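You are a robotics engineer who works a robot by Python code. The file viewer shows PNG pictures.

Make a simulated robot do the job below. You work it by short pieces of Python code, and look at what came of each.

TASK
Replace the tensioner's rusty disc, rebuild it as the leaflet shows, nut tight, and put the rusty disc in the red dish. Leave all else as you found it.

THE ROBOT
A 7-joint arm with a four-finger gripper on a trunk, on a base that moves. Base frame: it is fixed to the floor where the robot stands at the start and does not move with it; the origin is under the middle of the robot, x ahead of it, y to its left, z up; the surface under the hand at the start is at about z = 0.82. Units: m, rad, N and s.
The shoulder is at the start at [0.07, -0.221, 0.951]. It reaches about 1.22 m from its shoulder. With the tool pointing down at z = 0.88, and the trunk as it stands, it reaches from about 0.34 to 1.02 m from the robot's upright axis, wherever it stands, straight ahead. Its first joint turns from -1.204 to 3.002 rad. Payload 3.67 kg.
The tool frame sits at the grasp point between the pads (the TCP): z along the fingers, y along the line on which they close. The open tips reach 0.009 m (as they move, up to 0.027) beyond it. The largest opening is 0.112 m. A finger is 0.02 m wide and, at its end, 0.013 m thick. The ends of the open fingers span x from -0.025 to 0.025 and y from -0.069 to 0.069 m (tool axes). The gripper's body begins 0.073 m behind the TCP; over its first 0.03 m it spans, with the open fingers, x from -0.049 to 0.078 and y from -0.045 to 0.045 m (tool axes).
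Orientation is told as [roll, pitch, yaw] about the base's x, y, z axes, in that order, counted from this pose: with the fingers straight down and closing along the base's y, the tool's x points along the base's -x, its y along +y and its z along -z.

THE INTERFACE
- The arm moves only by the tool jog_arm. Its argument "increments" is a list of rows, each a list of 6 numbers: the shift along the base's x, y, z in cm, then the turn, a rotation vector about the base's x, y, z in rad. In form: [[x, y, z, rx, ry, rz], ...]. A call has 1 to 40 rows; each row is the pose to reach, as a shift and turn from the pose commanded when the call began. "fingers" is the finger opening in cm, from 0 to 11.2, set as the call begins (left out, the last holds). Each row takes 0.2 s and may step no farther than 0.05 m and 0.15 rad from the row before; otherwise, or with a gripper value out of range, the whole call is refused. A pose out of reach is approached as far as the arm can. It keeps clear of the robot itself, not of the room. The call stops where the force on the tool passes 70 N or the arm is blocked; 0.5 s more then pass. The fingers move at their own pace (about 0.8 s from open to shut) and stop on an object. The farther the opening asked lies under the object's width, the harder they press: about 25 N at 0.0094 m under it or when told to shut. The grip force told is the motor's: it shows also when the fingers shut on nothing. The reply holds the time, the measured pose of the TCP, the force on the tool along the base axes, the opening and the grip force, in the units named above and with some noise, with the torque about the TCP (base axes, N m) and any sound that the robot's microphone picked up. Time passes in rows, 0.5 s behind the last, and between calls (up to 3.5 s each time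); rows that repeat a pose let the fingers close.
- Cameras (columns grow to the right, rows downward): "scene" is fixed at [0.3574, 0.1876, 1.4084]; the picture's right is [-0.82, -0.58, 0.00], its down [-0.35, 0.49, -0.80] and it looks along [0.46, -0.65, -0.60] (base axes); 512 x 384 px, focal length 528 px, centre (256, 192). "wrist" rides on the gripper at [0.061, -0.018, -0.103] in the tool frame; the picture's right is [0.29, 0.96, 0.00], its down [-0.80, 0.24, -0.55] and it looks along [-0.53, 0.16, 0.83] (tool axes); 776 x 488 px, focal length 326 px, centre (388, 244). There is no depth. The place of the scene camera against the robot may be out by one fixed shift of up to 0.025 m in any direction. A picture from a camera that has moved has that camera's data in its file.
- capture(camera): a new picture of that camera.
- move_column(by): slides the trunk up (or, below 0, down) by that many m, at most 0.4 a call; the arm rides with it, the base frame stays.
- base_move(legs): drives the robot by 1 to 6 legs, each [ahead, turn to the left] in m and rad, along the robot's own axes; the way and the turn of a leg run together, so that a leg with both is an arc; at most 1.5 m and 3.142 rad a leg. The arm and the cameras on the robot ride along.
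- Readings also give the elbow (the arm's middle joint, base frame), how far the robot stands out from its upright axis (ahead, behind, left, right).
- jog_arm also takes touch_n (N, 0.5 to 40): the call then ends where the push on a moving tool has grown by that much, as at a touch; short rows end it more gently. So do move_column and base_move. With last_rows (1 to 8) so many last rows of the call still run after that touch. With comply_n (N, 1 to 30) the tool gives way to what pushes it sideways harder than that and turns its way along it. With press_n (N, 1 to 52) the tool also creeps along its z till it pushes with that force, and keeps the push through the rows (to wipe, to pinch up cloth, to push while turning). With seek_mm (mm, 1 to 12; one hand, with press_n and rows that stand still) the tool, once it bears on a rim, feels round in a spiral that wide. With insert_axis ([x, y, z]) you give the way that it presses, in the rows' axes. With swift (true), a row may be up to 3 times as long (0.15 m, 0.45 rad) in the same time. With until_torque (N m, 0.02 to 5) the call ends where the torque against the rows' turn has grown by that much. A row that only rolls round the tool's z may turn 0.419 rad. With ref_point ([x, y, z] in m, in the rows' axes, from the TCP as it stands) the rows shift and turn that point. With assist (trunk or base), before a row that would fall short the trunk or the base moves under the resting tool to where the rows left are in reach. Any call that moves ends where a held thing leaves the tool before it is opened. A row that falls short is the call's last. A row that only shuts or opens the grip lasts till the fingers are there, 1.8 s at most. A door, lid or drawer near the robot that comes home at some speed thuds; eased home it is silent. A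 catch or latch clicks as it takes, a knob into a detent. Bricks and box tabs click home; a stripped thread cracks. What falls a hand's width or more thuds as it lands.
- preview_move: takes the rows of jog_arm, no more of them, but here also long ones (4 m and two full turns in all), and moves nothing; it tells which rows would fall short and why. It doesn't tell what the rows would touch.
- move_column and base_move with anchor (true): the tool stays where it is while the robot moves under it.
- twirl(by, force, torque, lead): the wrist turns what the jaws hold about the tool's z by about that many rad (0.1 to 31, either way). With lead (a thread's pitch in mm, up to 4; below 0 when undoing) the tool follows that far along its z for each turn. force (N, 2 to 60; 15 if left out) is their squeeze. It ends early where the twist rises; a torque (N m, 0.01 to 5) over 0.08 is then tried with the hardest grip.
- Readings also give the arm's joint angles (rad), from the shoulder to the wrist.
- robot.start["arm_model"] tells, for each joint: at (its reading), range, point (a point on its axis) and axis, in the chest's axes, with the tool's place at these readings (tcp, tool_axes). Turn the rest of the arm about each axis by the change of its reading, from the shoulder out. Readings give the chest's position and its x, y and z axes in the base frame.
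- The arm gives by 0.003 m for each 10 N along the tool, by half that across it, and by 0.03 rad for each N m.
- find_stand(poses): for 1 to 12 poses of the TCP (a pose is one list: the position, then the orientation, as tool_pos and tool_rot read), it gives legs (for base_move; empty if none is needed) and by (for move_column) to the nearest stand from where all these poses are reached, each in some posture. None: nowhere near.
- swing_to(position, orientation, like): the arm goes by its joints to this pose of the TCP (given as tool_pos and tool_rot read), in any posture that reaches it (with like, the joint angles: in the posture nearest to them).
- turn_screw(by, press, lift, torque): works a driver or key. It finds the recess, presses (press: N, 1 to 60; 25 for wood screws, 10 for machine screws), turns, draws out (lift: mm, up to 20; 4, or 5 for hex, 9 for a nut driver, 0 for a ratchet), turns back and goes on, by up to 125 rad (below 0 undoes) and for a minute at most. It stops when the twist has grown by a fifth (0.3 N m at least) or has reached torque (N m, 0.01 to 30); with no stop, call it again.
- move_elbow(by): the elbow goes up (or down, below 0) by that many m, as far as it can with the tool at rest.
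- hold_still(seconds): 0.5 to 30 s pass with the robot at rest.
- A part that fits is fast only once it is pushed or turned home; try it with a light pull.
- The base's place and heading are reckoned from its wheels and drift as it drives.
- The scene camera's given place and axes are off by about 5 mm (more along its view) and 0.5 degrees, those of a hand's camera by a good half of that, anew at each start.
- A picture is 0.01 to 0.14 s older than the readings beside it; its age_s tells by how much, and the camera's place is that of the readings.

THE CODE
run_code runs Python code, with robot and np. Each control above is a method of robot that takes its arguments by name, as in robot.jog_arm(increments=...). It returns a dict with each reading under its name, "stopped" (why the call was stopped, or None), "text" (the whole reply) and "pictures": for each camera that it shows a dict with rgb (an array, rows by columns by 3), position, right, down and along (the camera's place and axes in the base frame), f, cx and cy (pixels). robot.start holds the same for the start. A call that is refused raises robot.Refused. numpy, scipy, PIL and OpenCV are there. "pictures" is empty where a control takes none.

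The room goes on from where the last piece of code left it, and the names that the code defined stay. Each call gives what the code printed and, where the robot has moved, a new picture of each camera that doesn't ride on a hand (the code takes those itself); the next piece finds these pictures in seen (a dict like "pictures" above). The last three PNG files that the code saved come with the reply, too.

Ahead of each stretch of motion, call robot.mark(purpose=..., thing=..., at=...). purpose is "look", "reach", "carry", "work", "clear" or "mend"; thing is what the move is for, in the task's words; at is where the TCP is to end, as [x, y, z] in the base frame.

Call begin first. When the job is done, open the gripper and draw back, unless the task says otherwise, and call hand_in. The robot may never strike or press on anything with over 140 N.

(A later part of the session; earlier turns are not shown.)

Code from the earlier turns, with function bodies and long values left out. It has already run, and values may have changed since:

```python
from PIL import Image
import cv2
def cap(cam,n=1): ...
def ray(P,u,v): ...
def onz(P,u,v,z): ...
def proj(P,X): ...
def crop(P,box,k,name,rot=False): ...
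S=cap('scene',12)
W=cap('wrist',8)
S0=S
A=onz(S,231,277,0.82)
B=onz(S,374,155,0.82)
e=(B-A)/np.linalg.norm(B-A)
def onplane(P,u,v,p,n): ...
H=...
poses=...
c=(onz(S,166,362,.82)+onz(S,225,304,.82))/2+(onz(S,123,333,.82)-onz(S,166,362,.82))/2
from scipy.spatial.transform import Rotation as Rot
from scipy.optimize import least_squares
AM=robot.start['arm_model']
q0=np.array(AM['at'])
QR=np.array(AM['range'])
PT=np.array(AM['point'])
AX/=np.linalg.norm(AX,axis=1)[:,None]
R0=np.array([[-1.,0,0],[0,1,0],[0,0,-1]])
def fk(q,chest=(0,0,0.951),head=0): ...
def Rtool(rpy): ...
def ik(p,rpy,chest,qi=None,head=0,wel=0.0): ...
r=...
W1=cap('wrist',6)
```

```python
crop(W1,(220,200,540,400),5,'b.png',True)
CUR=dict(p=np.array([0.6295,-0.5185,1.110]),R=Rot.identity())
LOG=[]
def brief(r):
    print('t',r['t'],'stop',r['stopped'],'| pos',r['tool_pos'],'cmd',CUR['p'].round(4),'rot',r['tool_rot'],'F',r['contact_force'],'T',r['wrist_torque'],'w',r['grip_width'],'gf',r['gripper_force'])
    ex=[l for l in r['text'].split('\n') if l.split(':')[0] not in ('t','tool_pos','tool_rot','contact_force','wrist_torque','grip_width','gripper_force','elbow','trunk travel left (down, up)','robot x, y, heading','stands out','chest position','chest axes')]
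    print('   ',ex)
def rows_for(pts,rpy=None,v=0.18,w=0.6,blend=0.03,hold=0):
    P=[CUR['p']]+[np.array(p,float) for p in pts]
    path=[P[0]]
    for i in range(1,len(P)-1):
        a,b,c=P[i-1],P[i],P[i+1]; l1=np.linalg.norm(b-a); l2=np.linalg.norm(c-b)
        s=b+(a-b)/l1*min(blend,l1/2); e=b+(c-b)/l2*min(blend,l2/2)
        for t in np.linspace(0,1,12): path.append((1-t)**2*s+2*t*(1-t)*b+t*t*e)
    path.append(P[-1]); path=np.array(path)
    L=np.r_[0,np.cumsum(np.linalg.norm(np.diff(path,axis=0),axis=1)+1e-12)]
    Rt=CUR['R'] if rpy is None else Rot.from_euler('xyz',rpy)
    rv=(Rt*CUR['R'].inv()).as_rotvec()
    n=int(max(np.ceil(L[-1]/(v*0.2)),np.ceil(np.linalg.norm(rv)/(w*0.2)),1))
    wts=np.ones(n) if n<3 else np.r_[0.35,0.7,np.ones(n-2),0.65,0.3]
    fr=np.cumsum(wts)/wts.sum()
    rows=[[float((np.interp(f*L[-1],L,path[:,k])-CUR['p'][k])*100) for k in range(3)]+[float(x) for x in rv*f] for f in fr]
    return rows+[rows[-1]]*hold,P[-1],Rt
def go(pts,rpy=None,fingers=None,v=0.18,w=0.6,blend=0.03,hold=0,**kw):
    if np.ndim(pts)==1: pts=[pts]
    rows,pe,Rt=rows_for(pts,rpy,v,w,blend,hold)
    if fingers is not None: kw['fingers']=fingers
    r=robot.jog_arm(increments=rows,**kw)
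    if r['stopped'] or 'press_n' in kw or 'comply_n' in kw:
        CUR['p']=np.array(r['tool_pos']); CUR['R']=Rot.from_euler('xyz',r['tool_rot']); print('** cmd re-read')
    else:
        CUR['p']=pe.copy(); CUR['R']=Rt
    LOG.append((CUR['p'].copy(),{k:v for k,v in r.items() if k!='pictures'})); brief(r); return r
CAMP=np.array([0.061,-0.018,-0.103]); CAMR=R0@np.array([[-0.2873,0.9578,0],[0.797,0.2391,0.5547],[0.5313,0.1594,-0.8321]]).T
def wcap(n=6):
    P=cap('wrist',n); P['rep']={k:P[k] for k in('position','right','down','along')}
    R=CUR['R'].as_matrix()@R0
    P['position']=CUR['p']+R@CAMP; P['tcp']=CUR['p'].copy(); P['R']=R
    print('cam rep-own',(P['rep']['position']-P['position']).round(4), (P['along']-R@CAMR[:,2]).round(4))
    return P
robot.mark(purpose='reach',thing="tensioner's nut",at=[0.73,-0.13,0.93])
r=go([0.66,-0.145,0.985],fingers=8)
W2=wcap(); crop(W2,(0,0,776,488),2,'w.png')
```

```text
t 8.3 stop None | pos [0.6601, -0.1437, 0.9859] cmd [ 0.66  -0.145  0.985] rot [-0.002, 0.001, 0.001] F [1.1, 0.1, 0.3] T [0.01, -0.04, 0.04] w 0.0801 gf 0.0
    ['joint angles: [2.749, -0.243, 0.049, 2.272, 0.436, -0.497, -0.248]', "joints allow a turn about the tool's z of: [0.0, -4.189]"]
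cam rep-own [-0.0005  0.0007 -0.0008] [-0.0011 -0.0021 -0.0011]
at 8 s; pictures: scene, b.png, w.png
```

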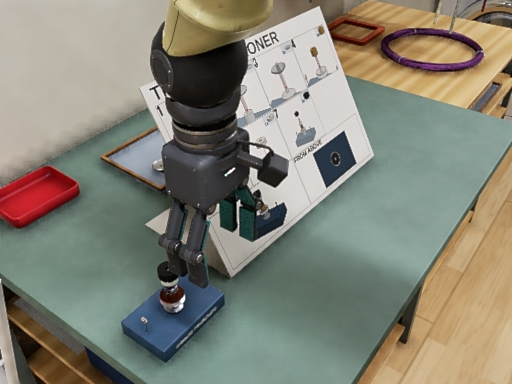

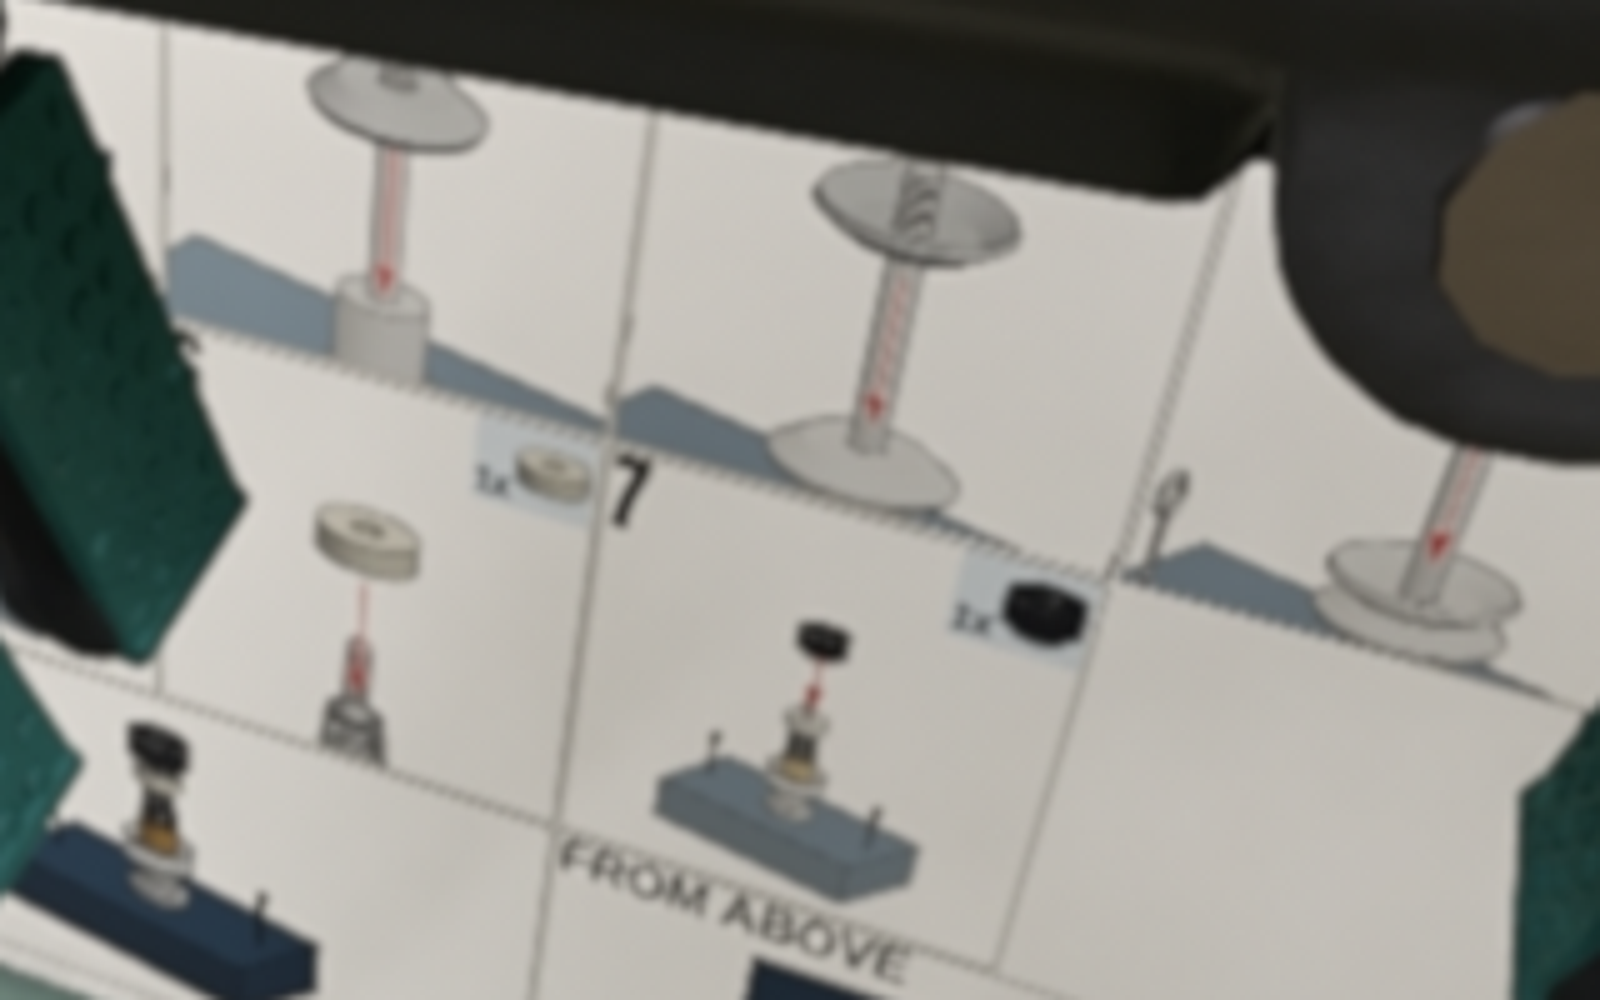

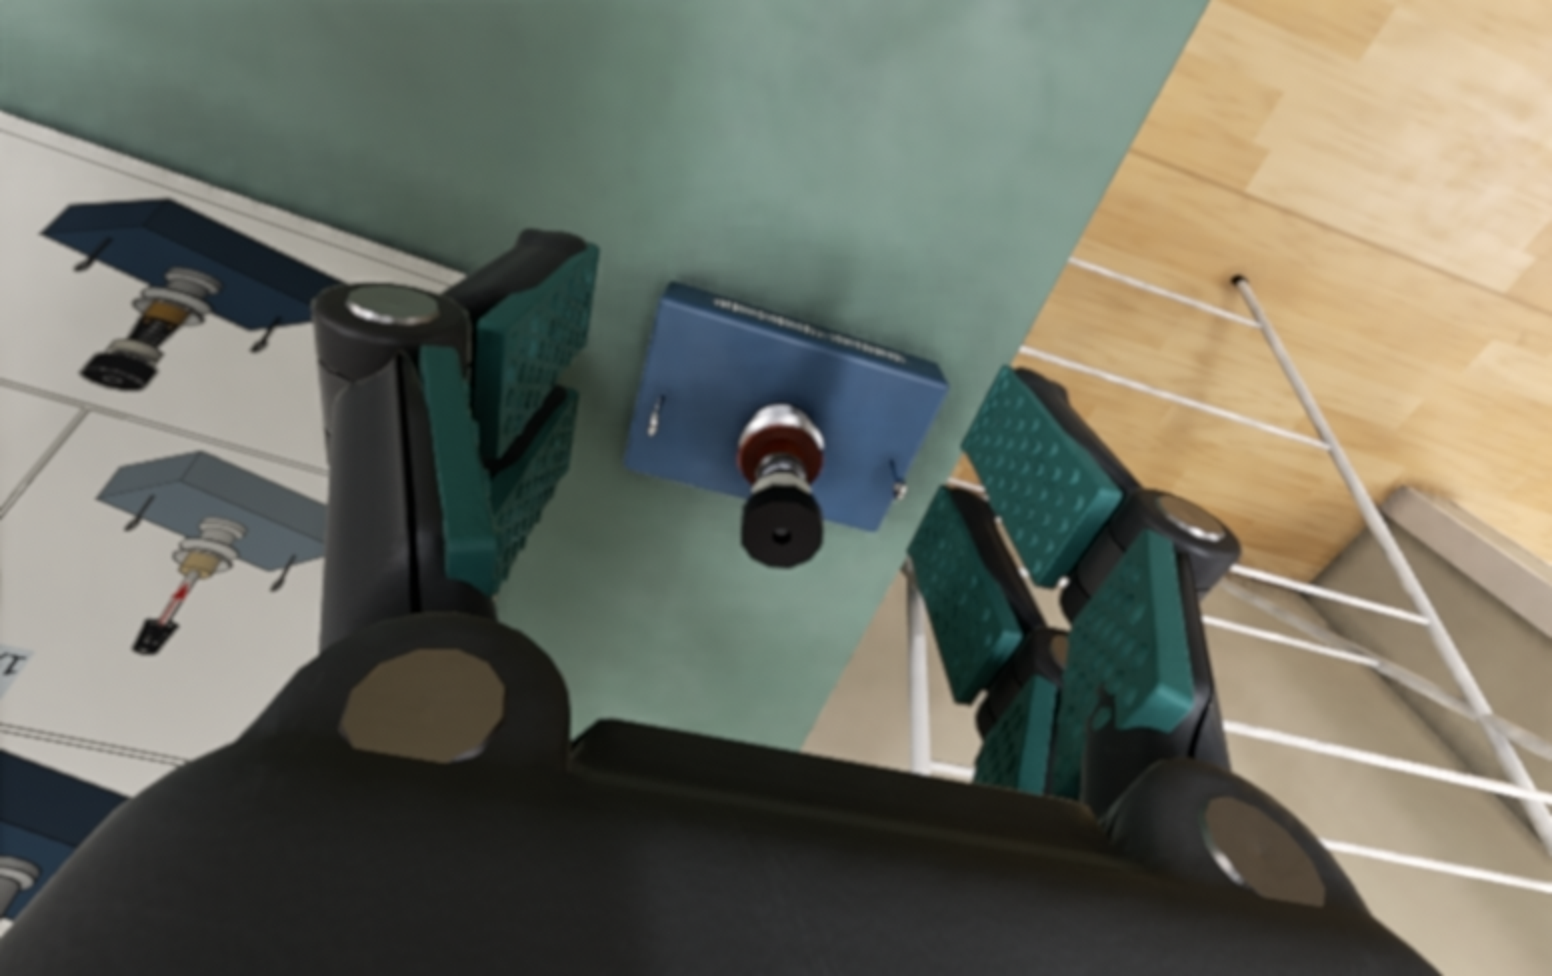

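```python
def cropg(P,box,k,name,gamma=1.0,pts=None,circ=None,grid=10):
    a=(255*(P['rgb']/255.)**gamma).astype(np.uint8)
    im=Image.fromarray(a).crop(box); im=np.array(im.resize((im.width*k,im.height*k),Image.BICUBIC))
    T=lambda uv:(np.array(uv)-box[:2])*k
    if grid:
        for u in range(-(-box[0]//grid)*grid,box[2],grid):
            x=int((u-box[0])*k); cv2.line(im,(x,0),(x,10),(255,255,0),1); cv2.putText(im,str(u),(x-12,24),0,0.4,(255,255,0),1)
        for v in range(-(-box[1]//grid)*grid,box[3],grid):
            y=int((v-box[1])*k); cv2.line(im,(0,y),(10,y),(255,255,0),1); cv2.putText(im,str(v),(12,y+4),0,0.4,(255,255,0),1)
    for X in (pts if pts is not None else []):
        x,y=T(proj(P,X)); cv2.drawMarker(im,(int(x),int(y)),(255,0,0),0,10,1)
    for (c,rad) in (circ or []):
        for a in np.linspace(0,2*np.pi,48,endpoint=False):
            x,y=T(proj(P,np.array(c)+rad*np.array([np.cos(a),np.sin(a),0]))); cv2.circle(im,(int(x),int(y)),1,(0,255,0),-1)
    Image.fromarray(im).save(name)
cropg(W2,(305,130,485,295),7,'a.png',0.7)
cropg(W1,(590,205,710,310),9,'b.png',0.7)
S2=cap('scene',6)
cropg(S2,(140,170,280,320),8,'c.png',0.7,pts=[CUR['p']+[x,y,-0.02] for x in(-.025,.025) for y in (-.04,.04,.053)])
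```

```text
at 8 s; pictures: a.png, b.png, c.png
```

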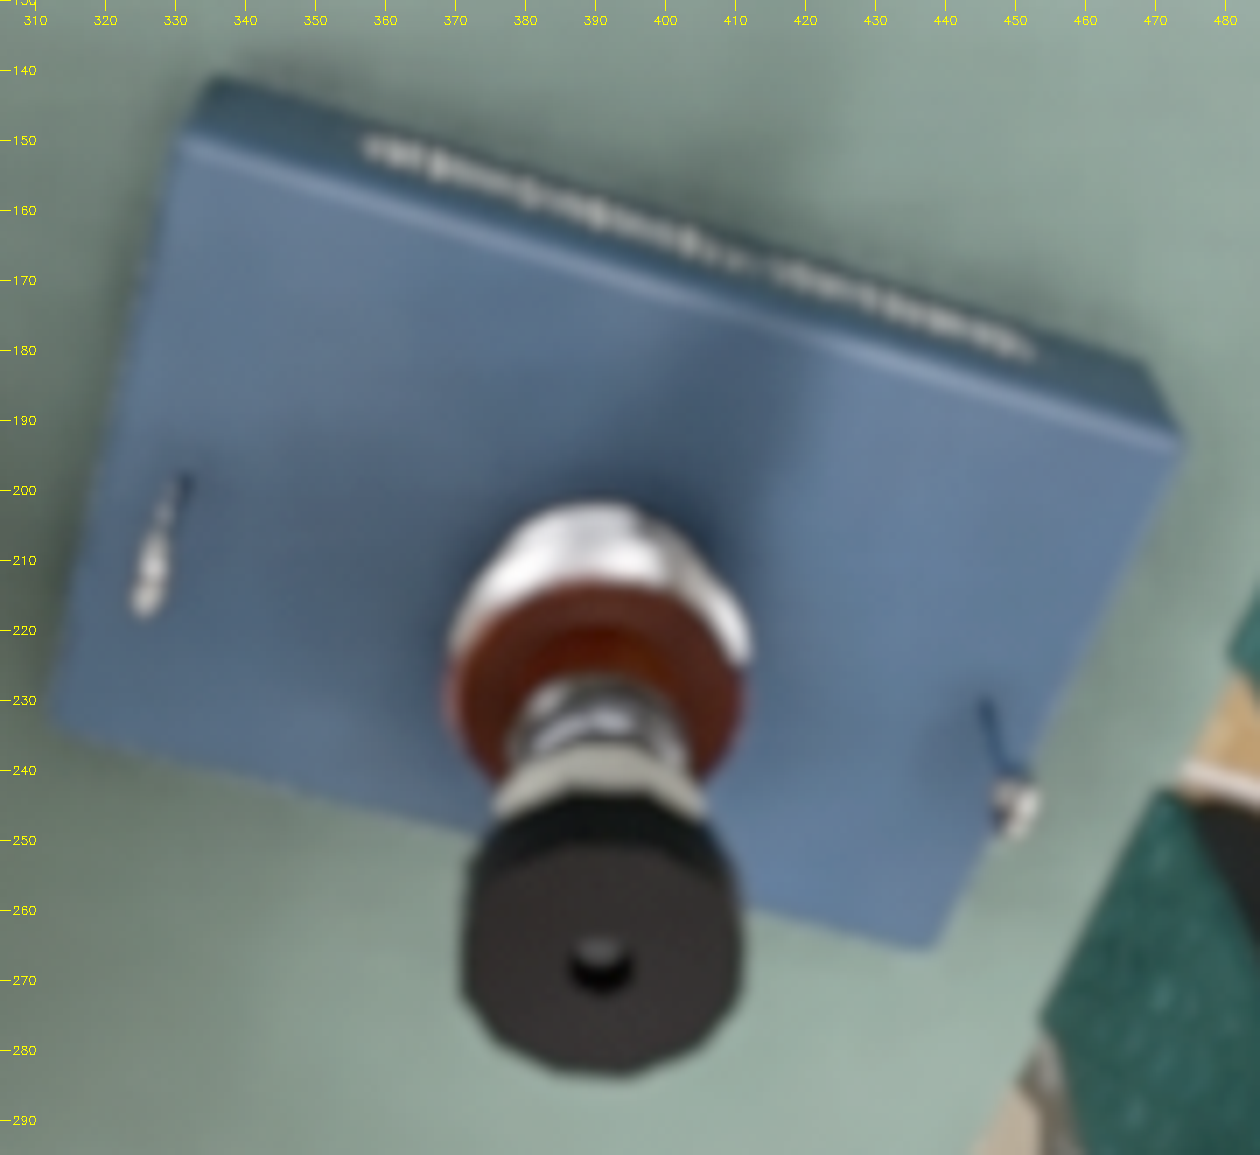

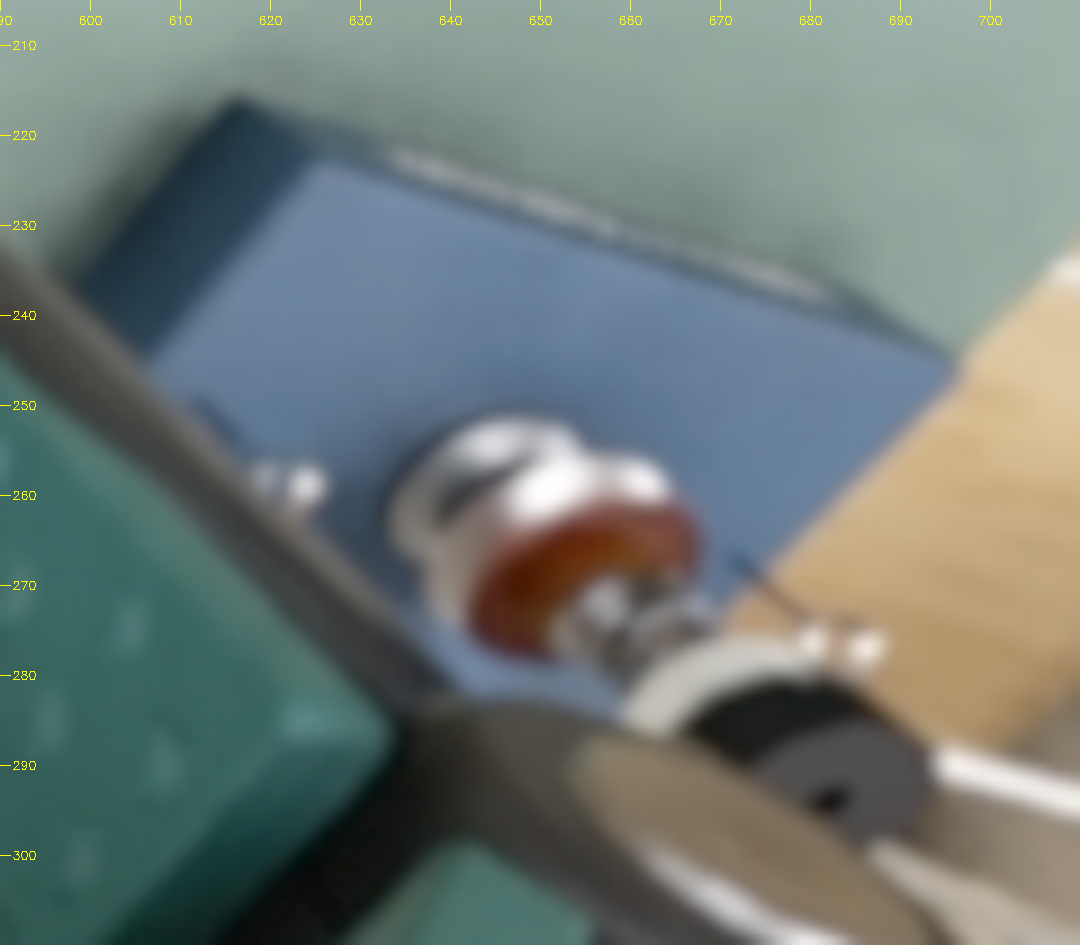

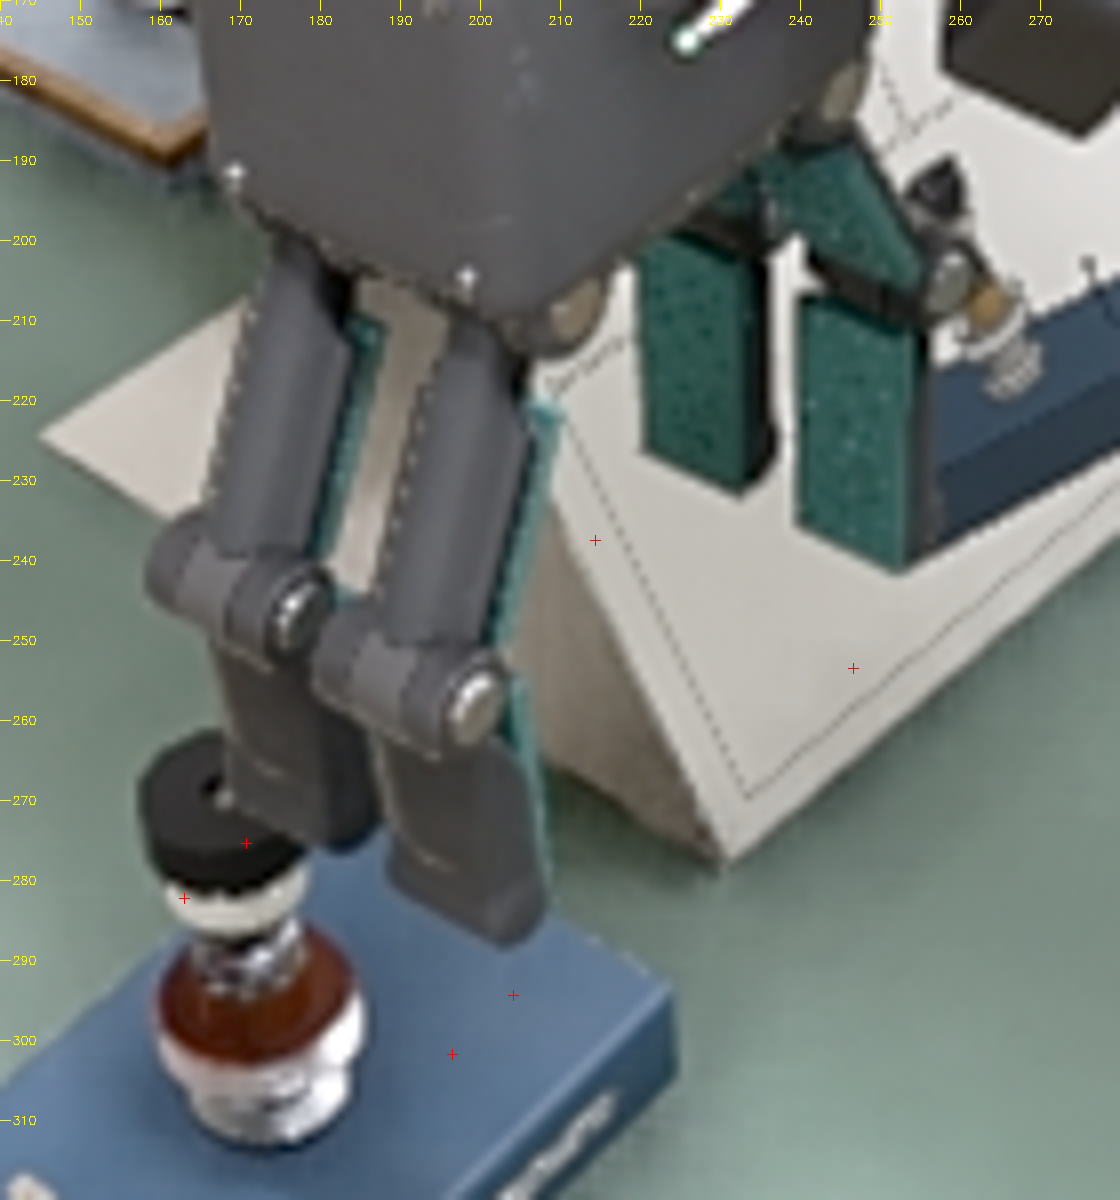

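```python
def tri(obs):
    A=np.zeros((3,3));b=np.zeros(3)
    for P,u,v in obs:
        o,d=ray(P,u,v); M=np.eye(3)-np.outer(d,d); A+=M;b+=M@o
    X=np.linalg.solve(A,b); return X.round(4),[(proj(P,X)-[u,v]).round(1) for P,u,v in obs]
print('nut',tri([(W2,391,267.9),(W1,682,293.9)]))
print('nrt',tri([(W2,330.4,149.7),(W1,625,222.8)]))
print('nlt',tri([(W2,475,192.9),(W1,697.6,245.6)]))
print('nrb',tri([(W2,335.3,140.4),(W1,616.3,215.3)]))
print('eR',tri([(W2,331.6,198.3),(W1,612.2,249.7)]))
print('eL',tri([(W2,445.6,230),(W1,671.7,266.9)]))
W1b=dict(W2); W1b['rgb']=W1['rgb']
cropg(W1b,(200,90,580,320),4,'a.png',0.6,pts=[W2['tcp']+[x,y,-0.009] for x in(-.025,-.005,.005,.025) for y in (-.056,.056)])
cropg(W2,(240,100,540,300),5,'b.png',0.6,pts=[W2['tcp']+[x,y,-0.02] for x in(-.025,-.005,.005,.025) for y in (-.04,.04)])
```

```text
nut (array([ 0.7221, -0.1244,  0.9218]), [array([-0. ,  0.3]), array([-0. , -0.2])])
nrt (array([ 0.6834, -0.1828,  0.8468]), [array([ 0.2, -0.8]), array([-0.2,  0.4])])
nlt (array([ 0.6848, -0.0646,  0.8468]), [array([ 0.1, -0.3]), array([-0.1,  0.2])])
nrb (array([ 0.6827, -0.1821,  0.8262]), [array([0., 0.]), array([-0.,  0.])])
eR (array([ 0.722 , -0.174 ,  0.8494]), [array([-0. ,  0.4]), array([ 0. , -0.3])])
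eL (array([ 0.723 , -0.075 ,  0.8498]), [array([-0. ,  0.2]), array([-0. , -0.1])])
at 8 s; pictures: a.png, b.png
```

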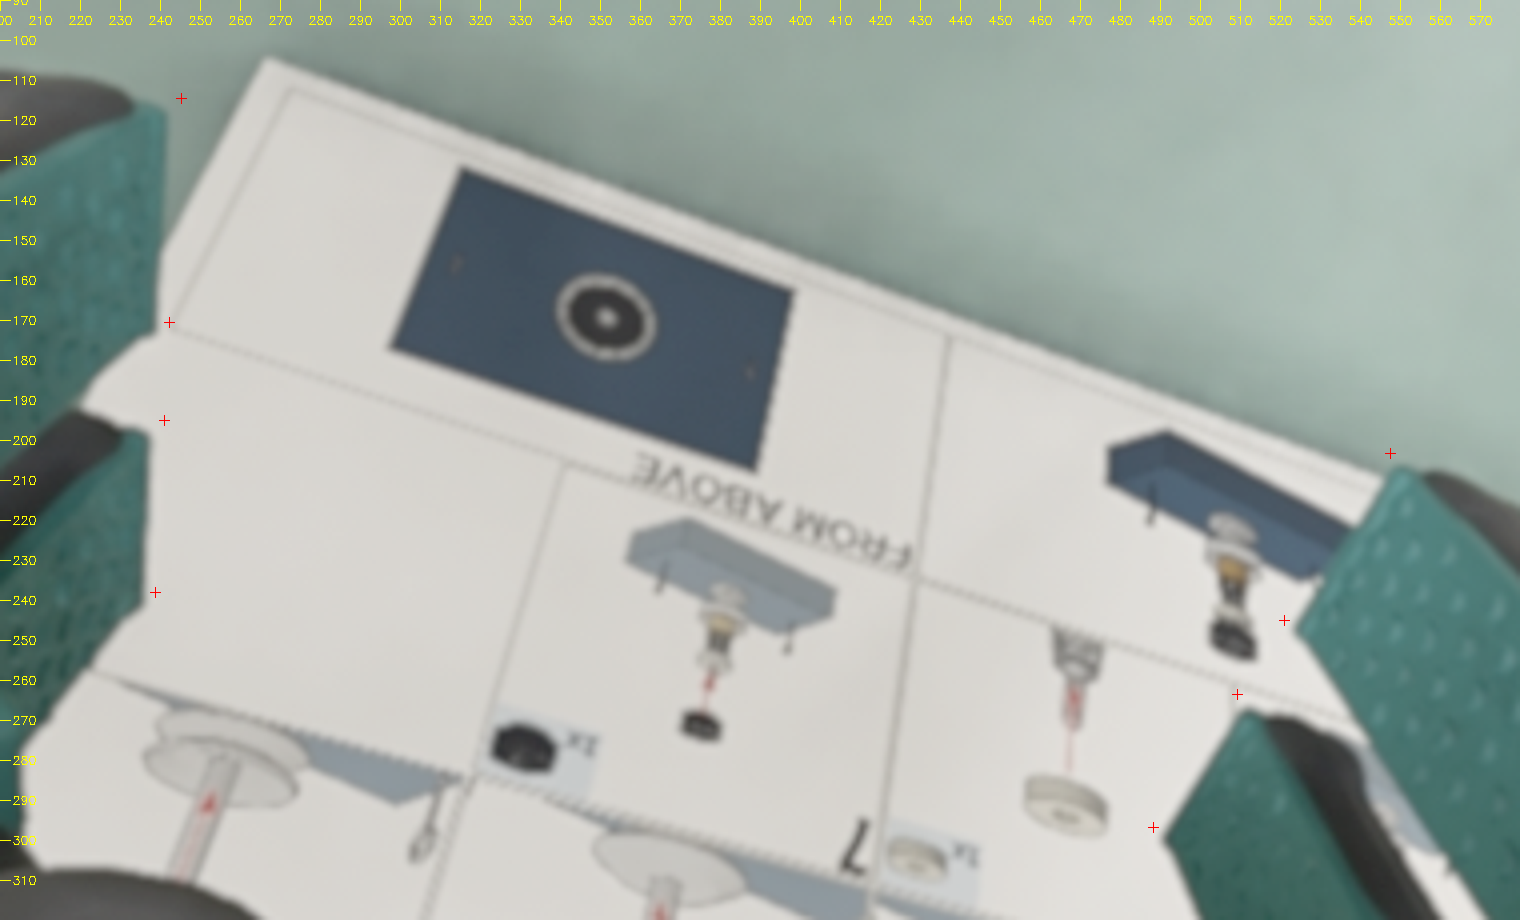

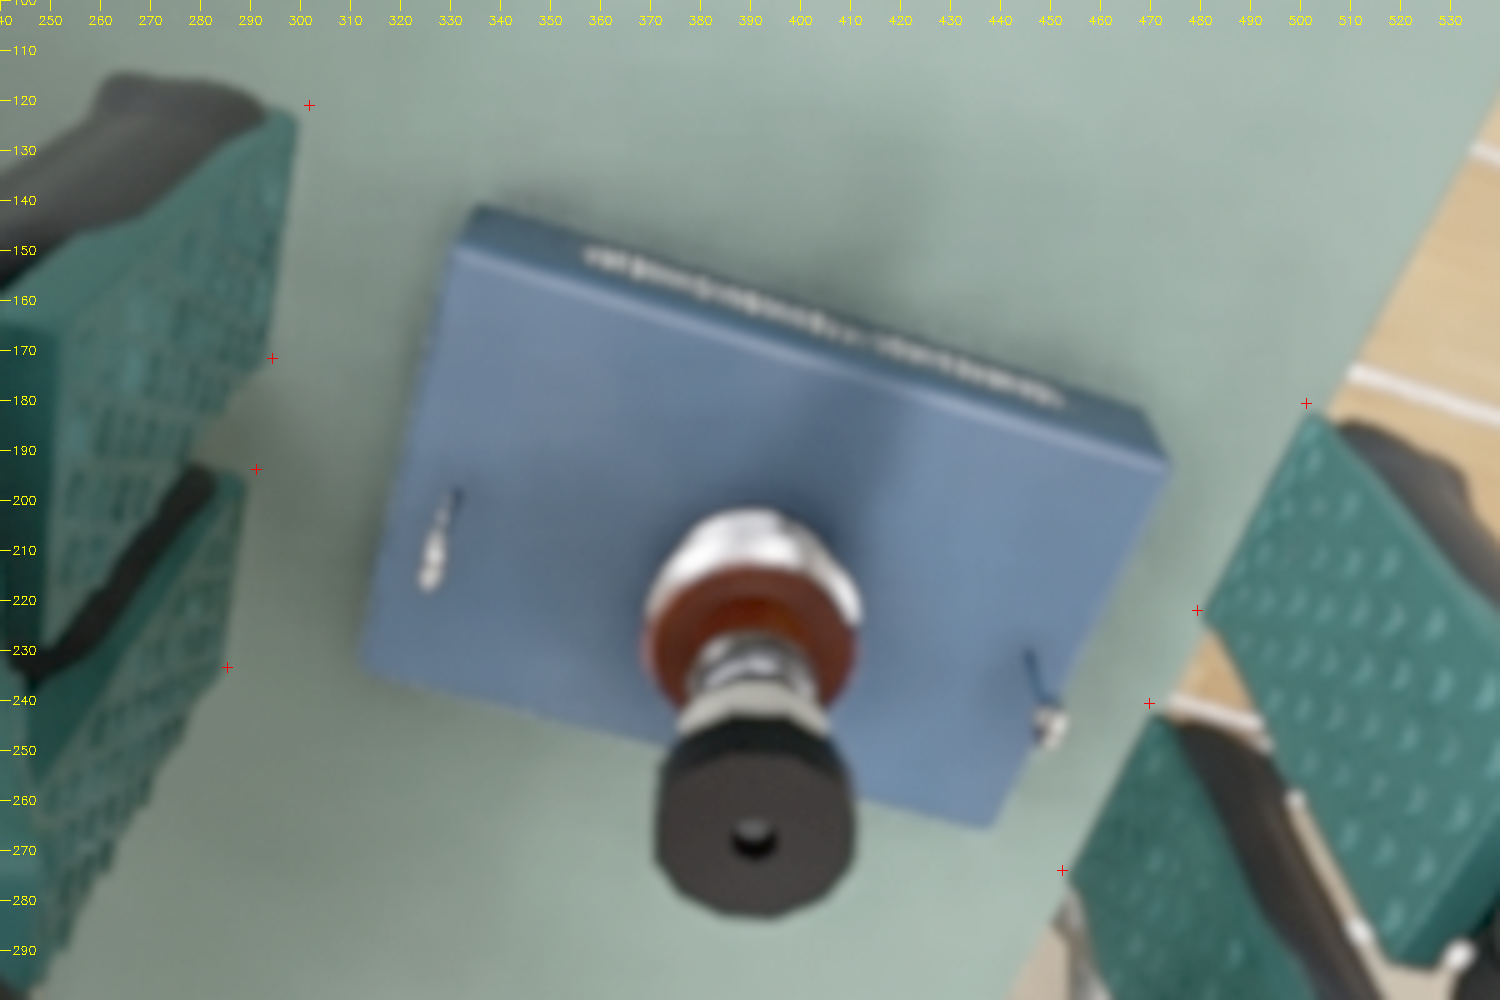

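```python
r=go([0.722,-0.1244,0.968],fingers=4.0,v=0.1)
W3=wcap(); S3=cap('scene',6)
cropg(W3,(330,100,500,280),7,'a.png',0.6,pts=[W3['tcp']+[x,y,-0.027] for x in(-.025,-.005,.005,.025) for y in (-.02,.02)])
cropg(S3,(110,200,240,370),7,'b.png',0.7)
cropg(W3,(280,30,560,280),5,'c.png',0.7)
```

```text
t 9.8 stop None | pos [0.7227, -0.1236, 0.9683] cmd [ 0.722  -0.1244  0.968 ] rot [-0.001, 0.003, -0.001] F [-0.2, 0.4, -0.4] T [-0.06, 0.03, -0.01] w 0.0398 gf 0.0
    ['joint angles: [2.644, -0.243, 0.056, 2.122, 0.372, -0.532, -0.155]', "joints allow a turn about the tool's z of: [0.0, -4.189]"]
cam rep-own [ 0.0002 -0.0006  0.    ] [-0.0046 -0.0009 -0.0031]
at 10 s; pictures: scene, a.png, b.png, c.png
```

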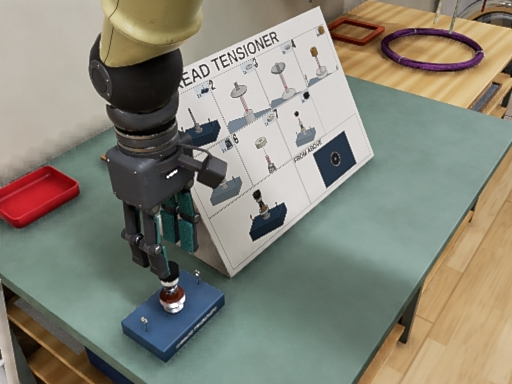

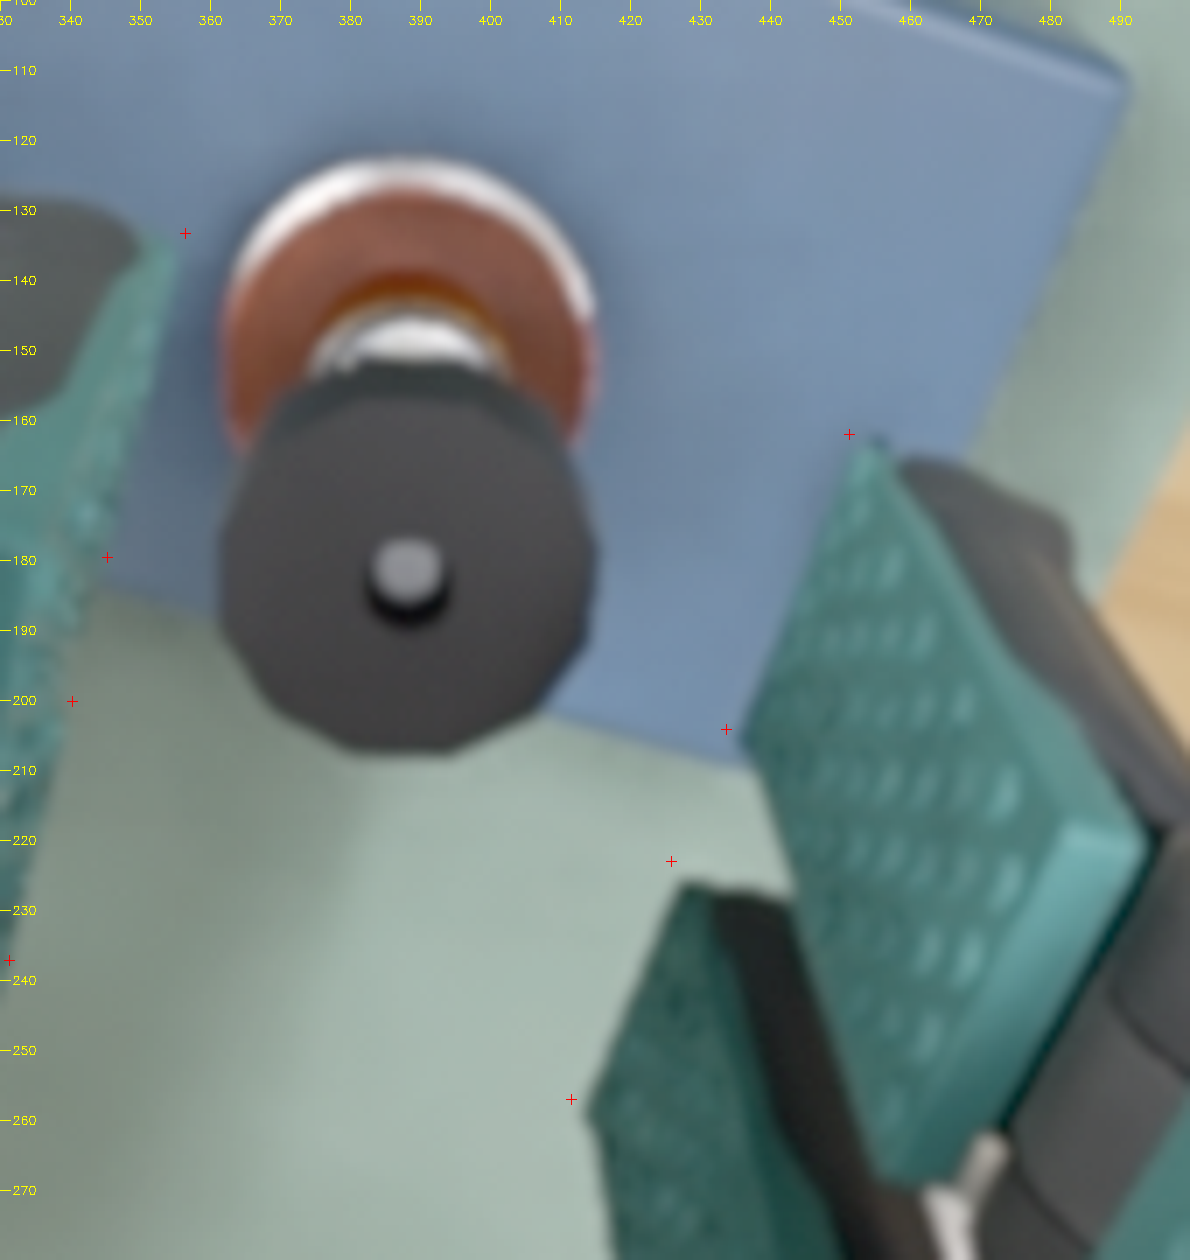

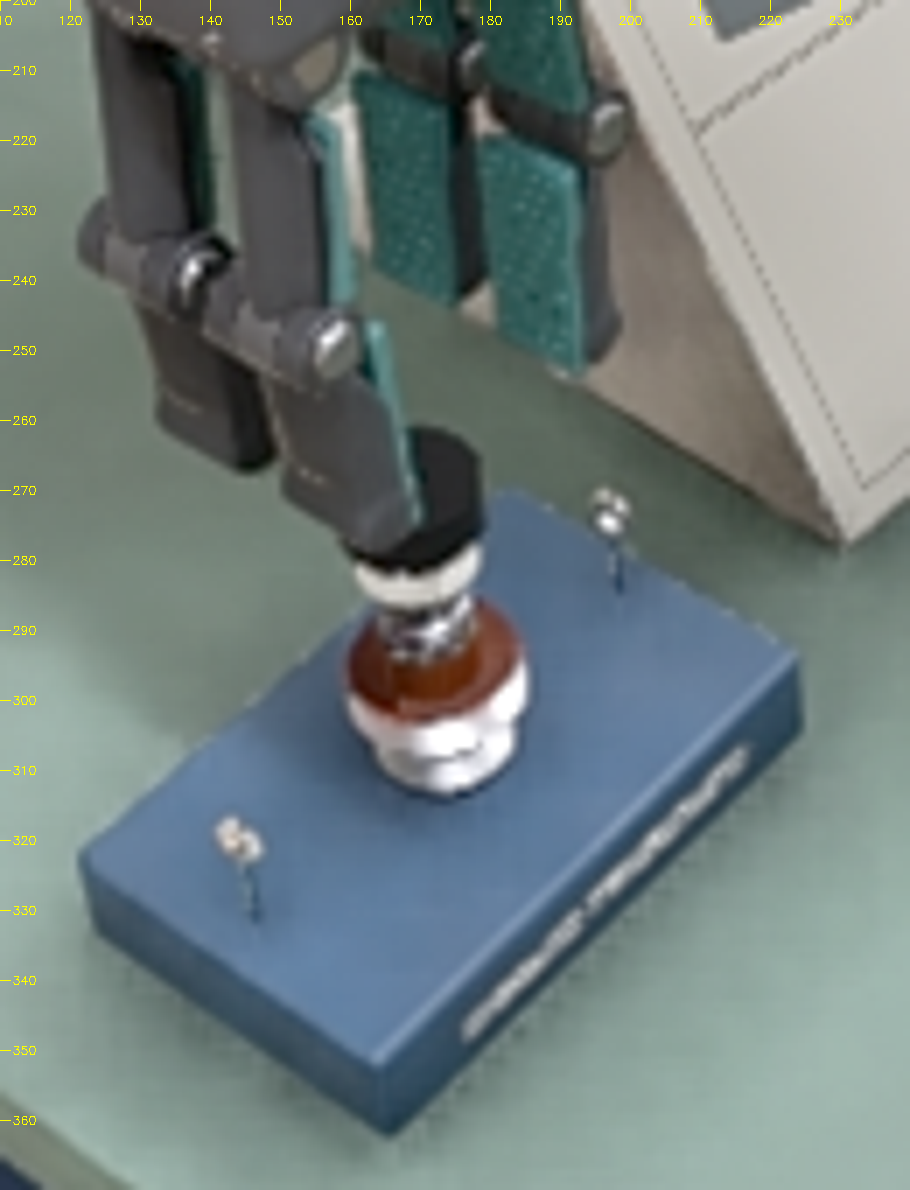

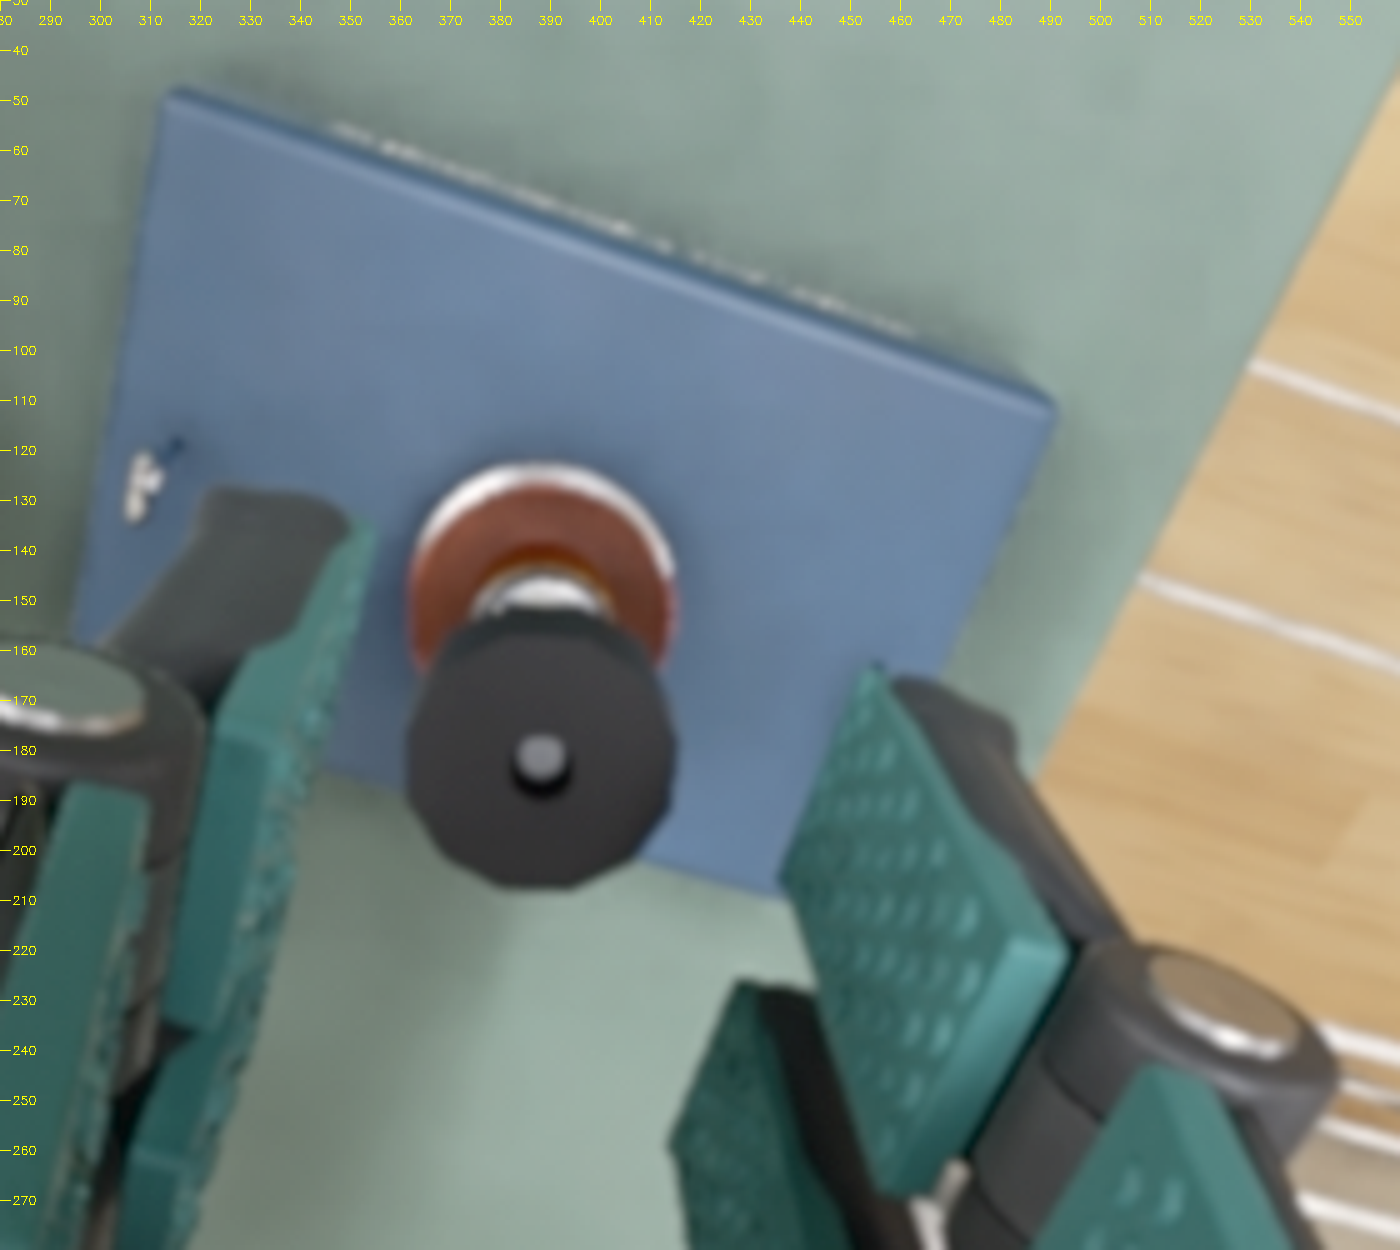

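```python
xs=(-.025,-.005,.005,.025)
FT=[(0,x,-1,uv) for x,uv in zip(xs,[(241.7,116.7),(239,173.2),(237.5,197.8),(235.8,240.8)])]+[(0,x,1,uv) for x,uv in zip(xs,[(550,205.8),(523.8,248),(511.5,266.5),(491,299.5)])]
FT+=[(1,x,-1,uv) for x,uv in zip(xs,[(299.8,123),(292.4,174),(289.4,196),(284,235.6)])]+[(1,x,1,uv) for x,uv in zip(xs,[(503,182),(481.2,224),(471.4,242.4),(454,276)])]
FT+=[(2,-.025,-1,(356,134.3))]+[(2,x,1,uv) for x,uv in zip(xs,[(453.7,162.9),(435.7,206),(427.6,225.4),(413.4,258.9)])]
FS=[(1,x,-1,uv) for x,uv in zip(xs,[(252.9,241.9),(239.8,235.9),(233.1,232.1),(220.5,226.3)])]+[(2,x,-1,uv) for x,uv in zip(xs,[(193.3,254),(181,247.4),(175,243.9),(163.1,238.1)])]
TP=[np.array([0.6295,-0.5185,1.110]),W2['tcp'],W3['tcp']]; OP=[.112,.080,.040]
OB={'nut':{0:(682,293.9),1:(391,267.9),2:(388.3,183.4),'s':(168.1,268.6)},
'nrt':{0:(625,222.8),1:(330.4,149.7),2:(312.6,49.4),'s':(224.2,293.1)},
'nlt':{0:(697.6,245.6),1:(475,192.9),2:(492.4,111.6),'s':(163.9,351.7)},
'flt':{1:(437.9,266.4),'s':(121.1,322.4)},'frt':{1:(311.4,233.6),'s':(182.8,269.4)},
'nrb':{0:(616.3,215.3),1:(335.3,140.4),'s':(225,304.4)},'nlb':{1:(468.6,181.7),'s':(165.6,362.8)},
'eR':{0:(612.2,249.7),1:(331.6,198.3),2:(315.6,118.6),'s':(198.6,284.4)},'eL':{0:(671.7,266.9),1:(445.6,230),'s':(146.8,331.7)},
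'leaf':{0:(266.5,104),'s':(374.3,155.3)}}
names=list(OB)
u_,_,vt=np.linalg.svd(CAMR); CAMR=u_@vt
SR=np.array([S0['right'],S0['down'],S0['along']]).T; SP=np.array([0.3574,0.1876,1.4084])
def mk(p,R,f,cx,cy): return dict(position=p,right=R[:,0],down=R[:,1],along=R[:,2],f=f,cx=cx,cy=cy)
def wcam(tcp,Rr,m):
    R=Rr@R0; return mk(tcp+R@(CAMP+m[:3]),R@Rot.from_rotvec(m[3:6]).as_matrix()@CAMR,325.8,388.,244.)
def scam(m): return mk(SP+m[:3],Rot.from_rotvec(m[3:6]).as_matrix()@SR,527.5,256.,192.)
def res(x):
    m=x[:6]; s=x[6:12]; dep=x[12:15]; dp=x[15:33].reshape(3,6); X=x[33:].reshape(-1,3)
    o=[m[:3]/.003,m[3:]/.005,s[:3]/.02,s[3:]/.009,[(dep[0]-.009)/.0005],(dp[:,:3]/.0005).ravel(),(dp[:,3:]/.002).ravel()]
    c0=wcam(np.zeros(3),np.eye(3),m); cs={i:wcam(TP[i]+dp[i,:3],Rot.from_rotvec(dp[i,3:]).as_matrix(),m) for i in range(3)}; cs['s']=scam(s)
    for i,xx,sg,uv in FT: o.append((proj(c0,[xx,sg*OP[i]/2,-dep[i]])-uv)/.6)
    for i,xx,sg,uv in FS: o.append((proj(cs['s'],TP[i]+dp[i,:3]+[xx,sg*OP[i]/2,-dep[i]])-uv)/.6)
    for n,Xi in zip(names,X):
        for k,uv in OB[n].items(): o.append((proj(cs[k],Xi)-uv)/.6)
    return np.concatenate(o)
X0=[onz(S0,*OB[n]['s'],0.85) for n in names]
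sol=least_squares(res,np.r_[np.zeros(12),.009,.02,.027,np.zeros(18),np.ravel(X0)],x_scale=0.001)
x=sol.x; sd=np.sqrt(np.diag(np.linalg.inv(sol.jac.T@sol.jac)))
np.set_printoptions(suppress=True,linewidth=160)
print(np.sqrt(np.mean(sol.fun**2)),'\nm',x[:6].round(4),sd[:6].round(4),'\ns',x[6:12].round(4),'\ndep',x[12:15].round(4),sd[12:15].round(4)); print(x[15:33].reshape(3,6).round(4))
for n,Xi,e in zip(names,x[33:].reshape(-1,3),sd[33:].reshape(-1,3)): print(n,Xi.round(4),e.round(4))
MW=x[:6].copy(); MS=x[6:12].copy()
def wcap(n=6):
    P=cap('wrist',n); Q=wcam(CUR['p'].copy(),CUR['R'].as_matrix(),MW); Q['rgb']=P['rgb']; Q['tcp']=CUR['p'].copy(); Q['rep']={k:P[k] for k in('position','right','down','along')}; return Q
def scap(n=6):
    P=cap('scene',n); Q=scam(MS); Q['rgb']=P['rgb']; return Q
for P in (S0,S2,S3): P.update(scam(MS))
for P in (W2,W3): P.update(wcam(P['tcp'],np.eye(3),MW))
AXY=x[33:35].copy(); zn=x[35]
circ=[([*AXY,zn],.013),([*AXY,zn-.011],.013),([*AXY,.872],.017),([*AXY,.848],.013)]
cropg(S0,(145,252,200,320),16,'a.png',0.6,circ=circ)
cropg(W2,(355,192,425,292),11,'b.png',0.6,circ=circ)
cropg(W2,(25,120,125,205),12,'c.png',0.6)
```

```text
0.44103700876145935 
m [ 0.0001  0.0003  0.0027  0.0015 -0.0008  0.0046] [0.0004 0.0004 0.0005 0.0024 0.003  0.0014] 
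s [ 0.0007  0.0058 -0.0123  0.0071 -0.0035  0.0017] 
dep [0.0089 0.0202 0.026 ] [0.0005 0.0005 0.0006]
[[-0.0002  0.     -0.0001 -0.0002  0.0007  0.001 ]
 [-0.      0.0001 -0.0002  0.     -0.0001  0.0001]
 [ 0.0002 -0.0002  0.0003 -0.0006  0.0004 -0.    ]]
nut [ 0.723  -0.1242  0.9183] [0.0007 0.0005 0.0012]
nrt [ 0.6845 -0.1826  0.8438] [0.0006 0.0006 0.0013]
nlt [ 0.686  -0.0645  0.8439] [0.0007 0.0007 0.0016]
flt [ 0.7638 -0.0659  0.8442] [0.0014 0.0008 0.002 ]
frt [ 0.7618 -0.1845  0.8439] [0.0018 0.0009 0.0026]
nrb [ 0.6834 -0.182   0.8227] [0.0008 0.0007 0.0015]
nlb [ 0.6863 -0.0646  0.821 ] [0.0009 0.0008 0.002 ]
eR [ 0.7226 -0.174   0.846 ] [0.0008 0.0006 0.0014]
eL [ 0.7245 -0.0741  0.8453] [0.0009 0.0008 0.0016]
leaf [ 0.6743 -0.6452  0.8262] [0.0019 0.0017 0.0047]
at 10 s; pictures: a.png, b.png, c.png
```

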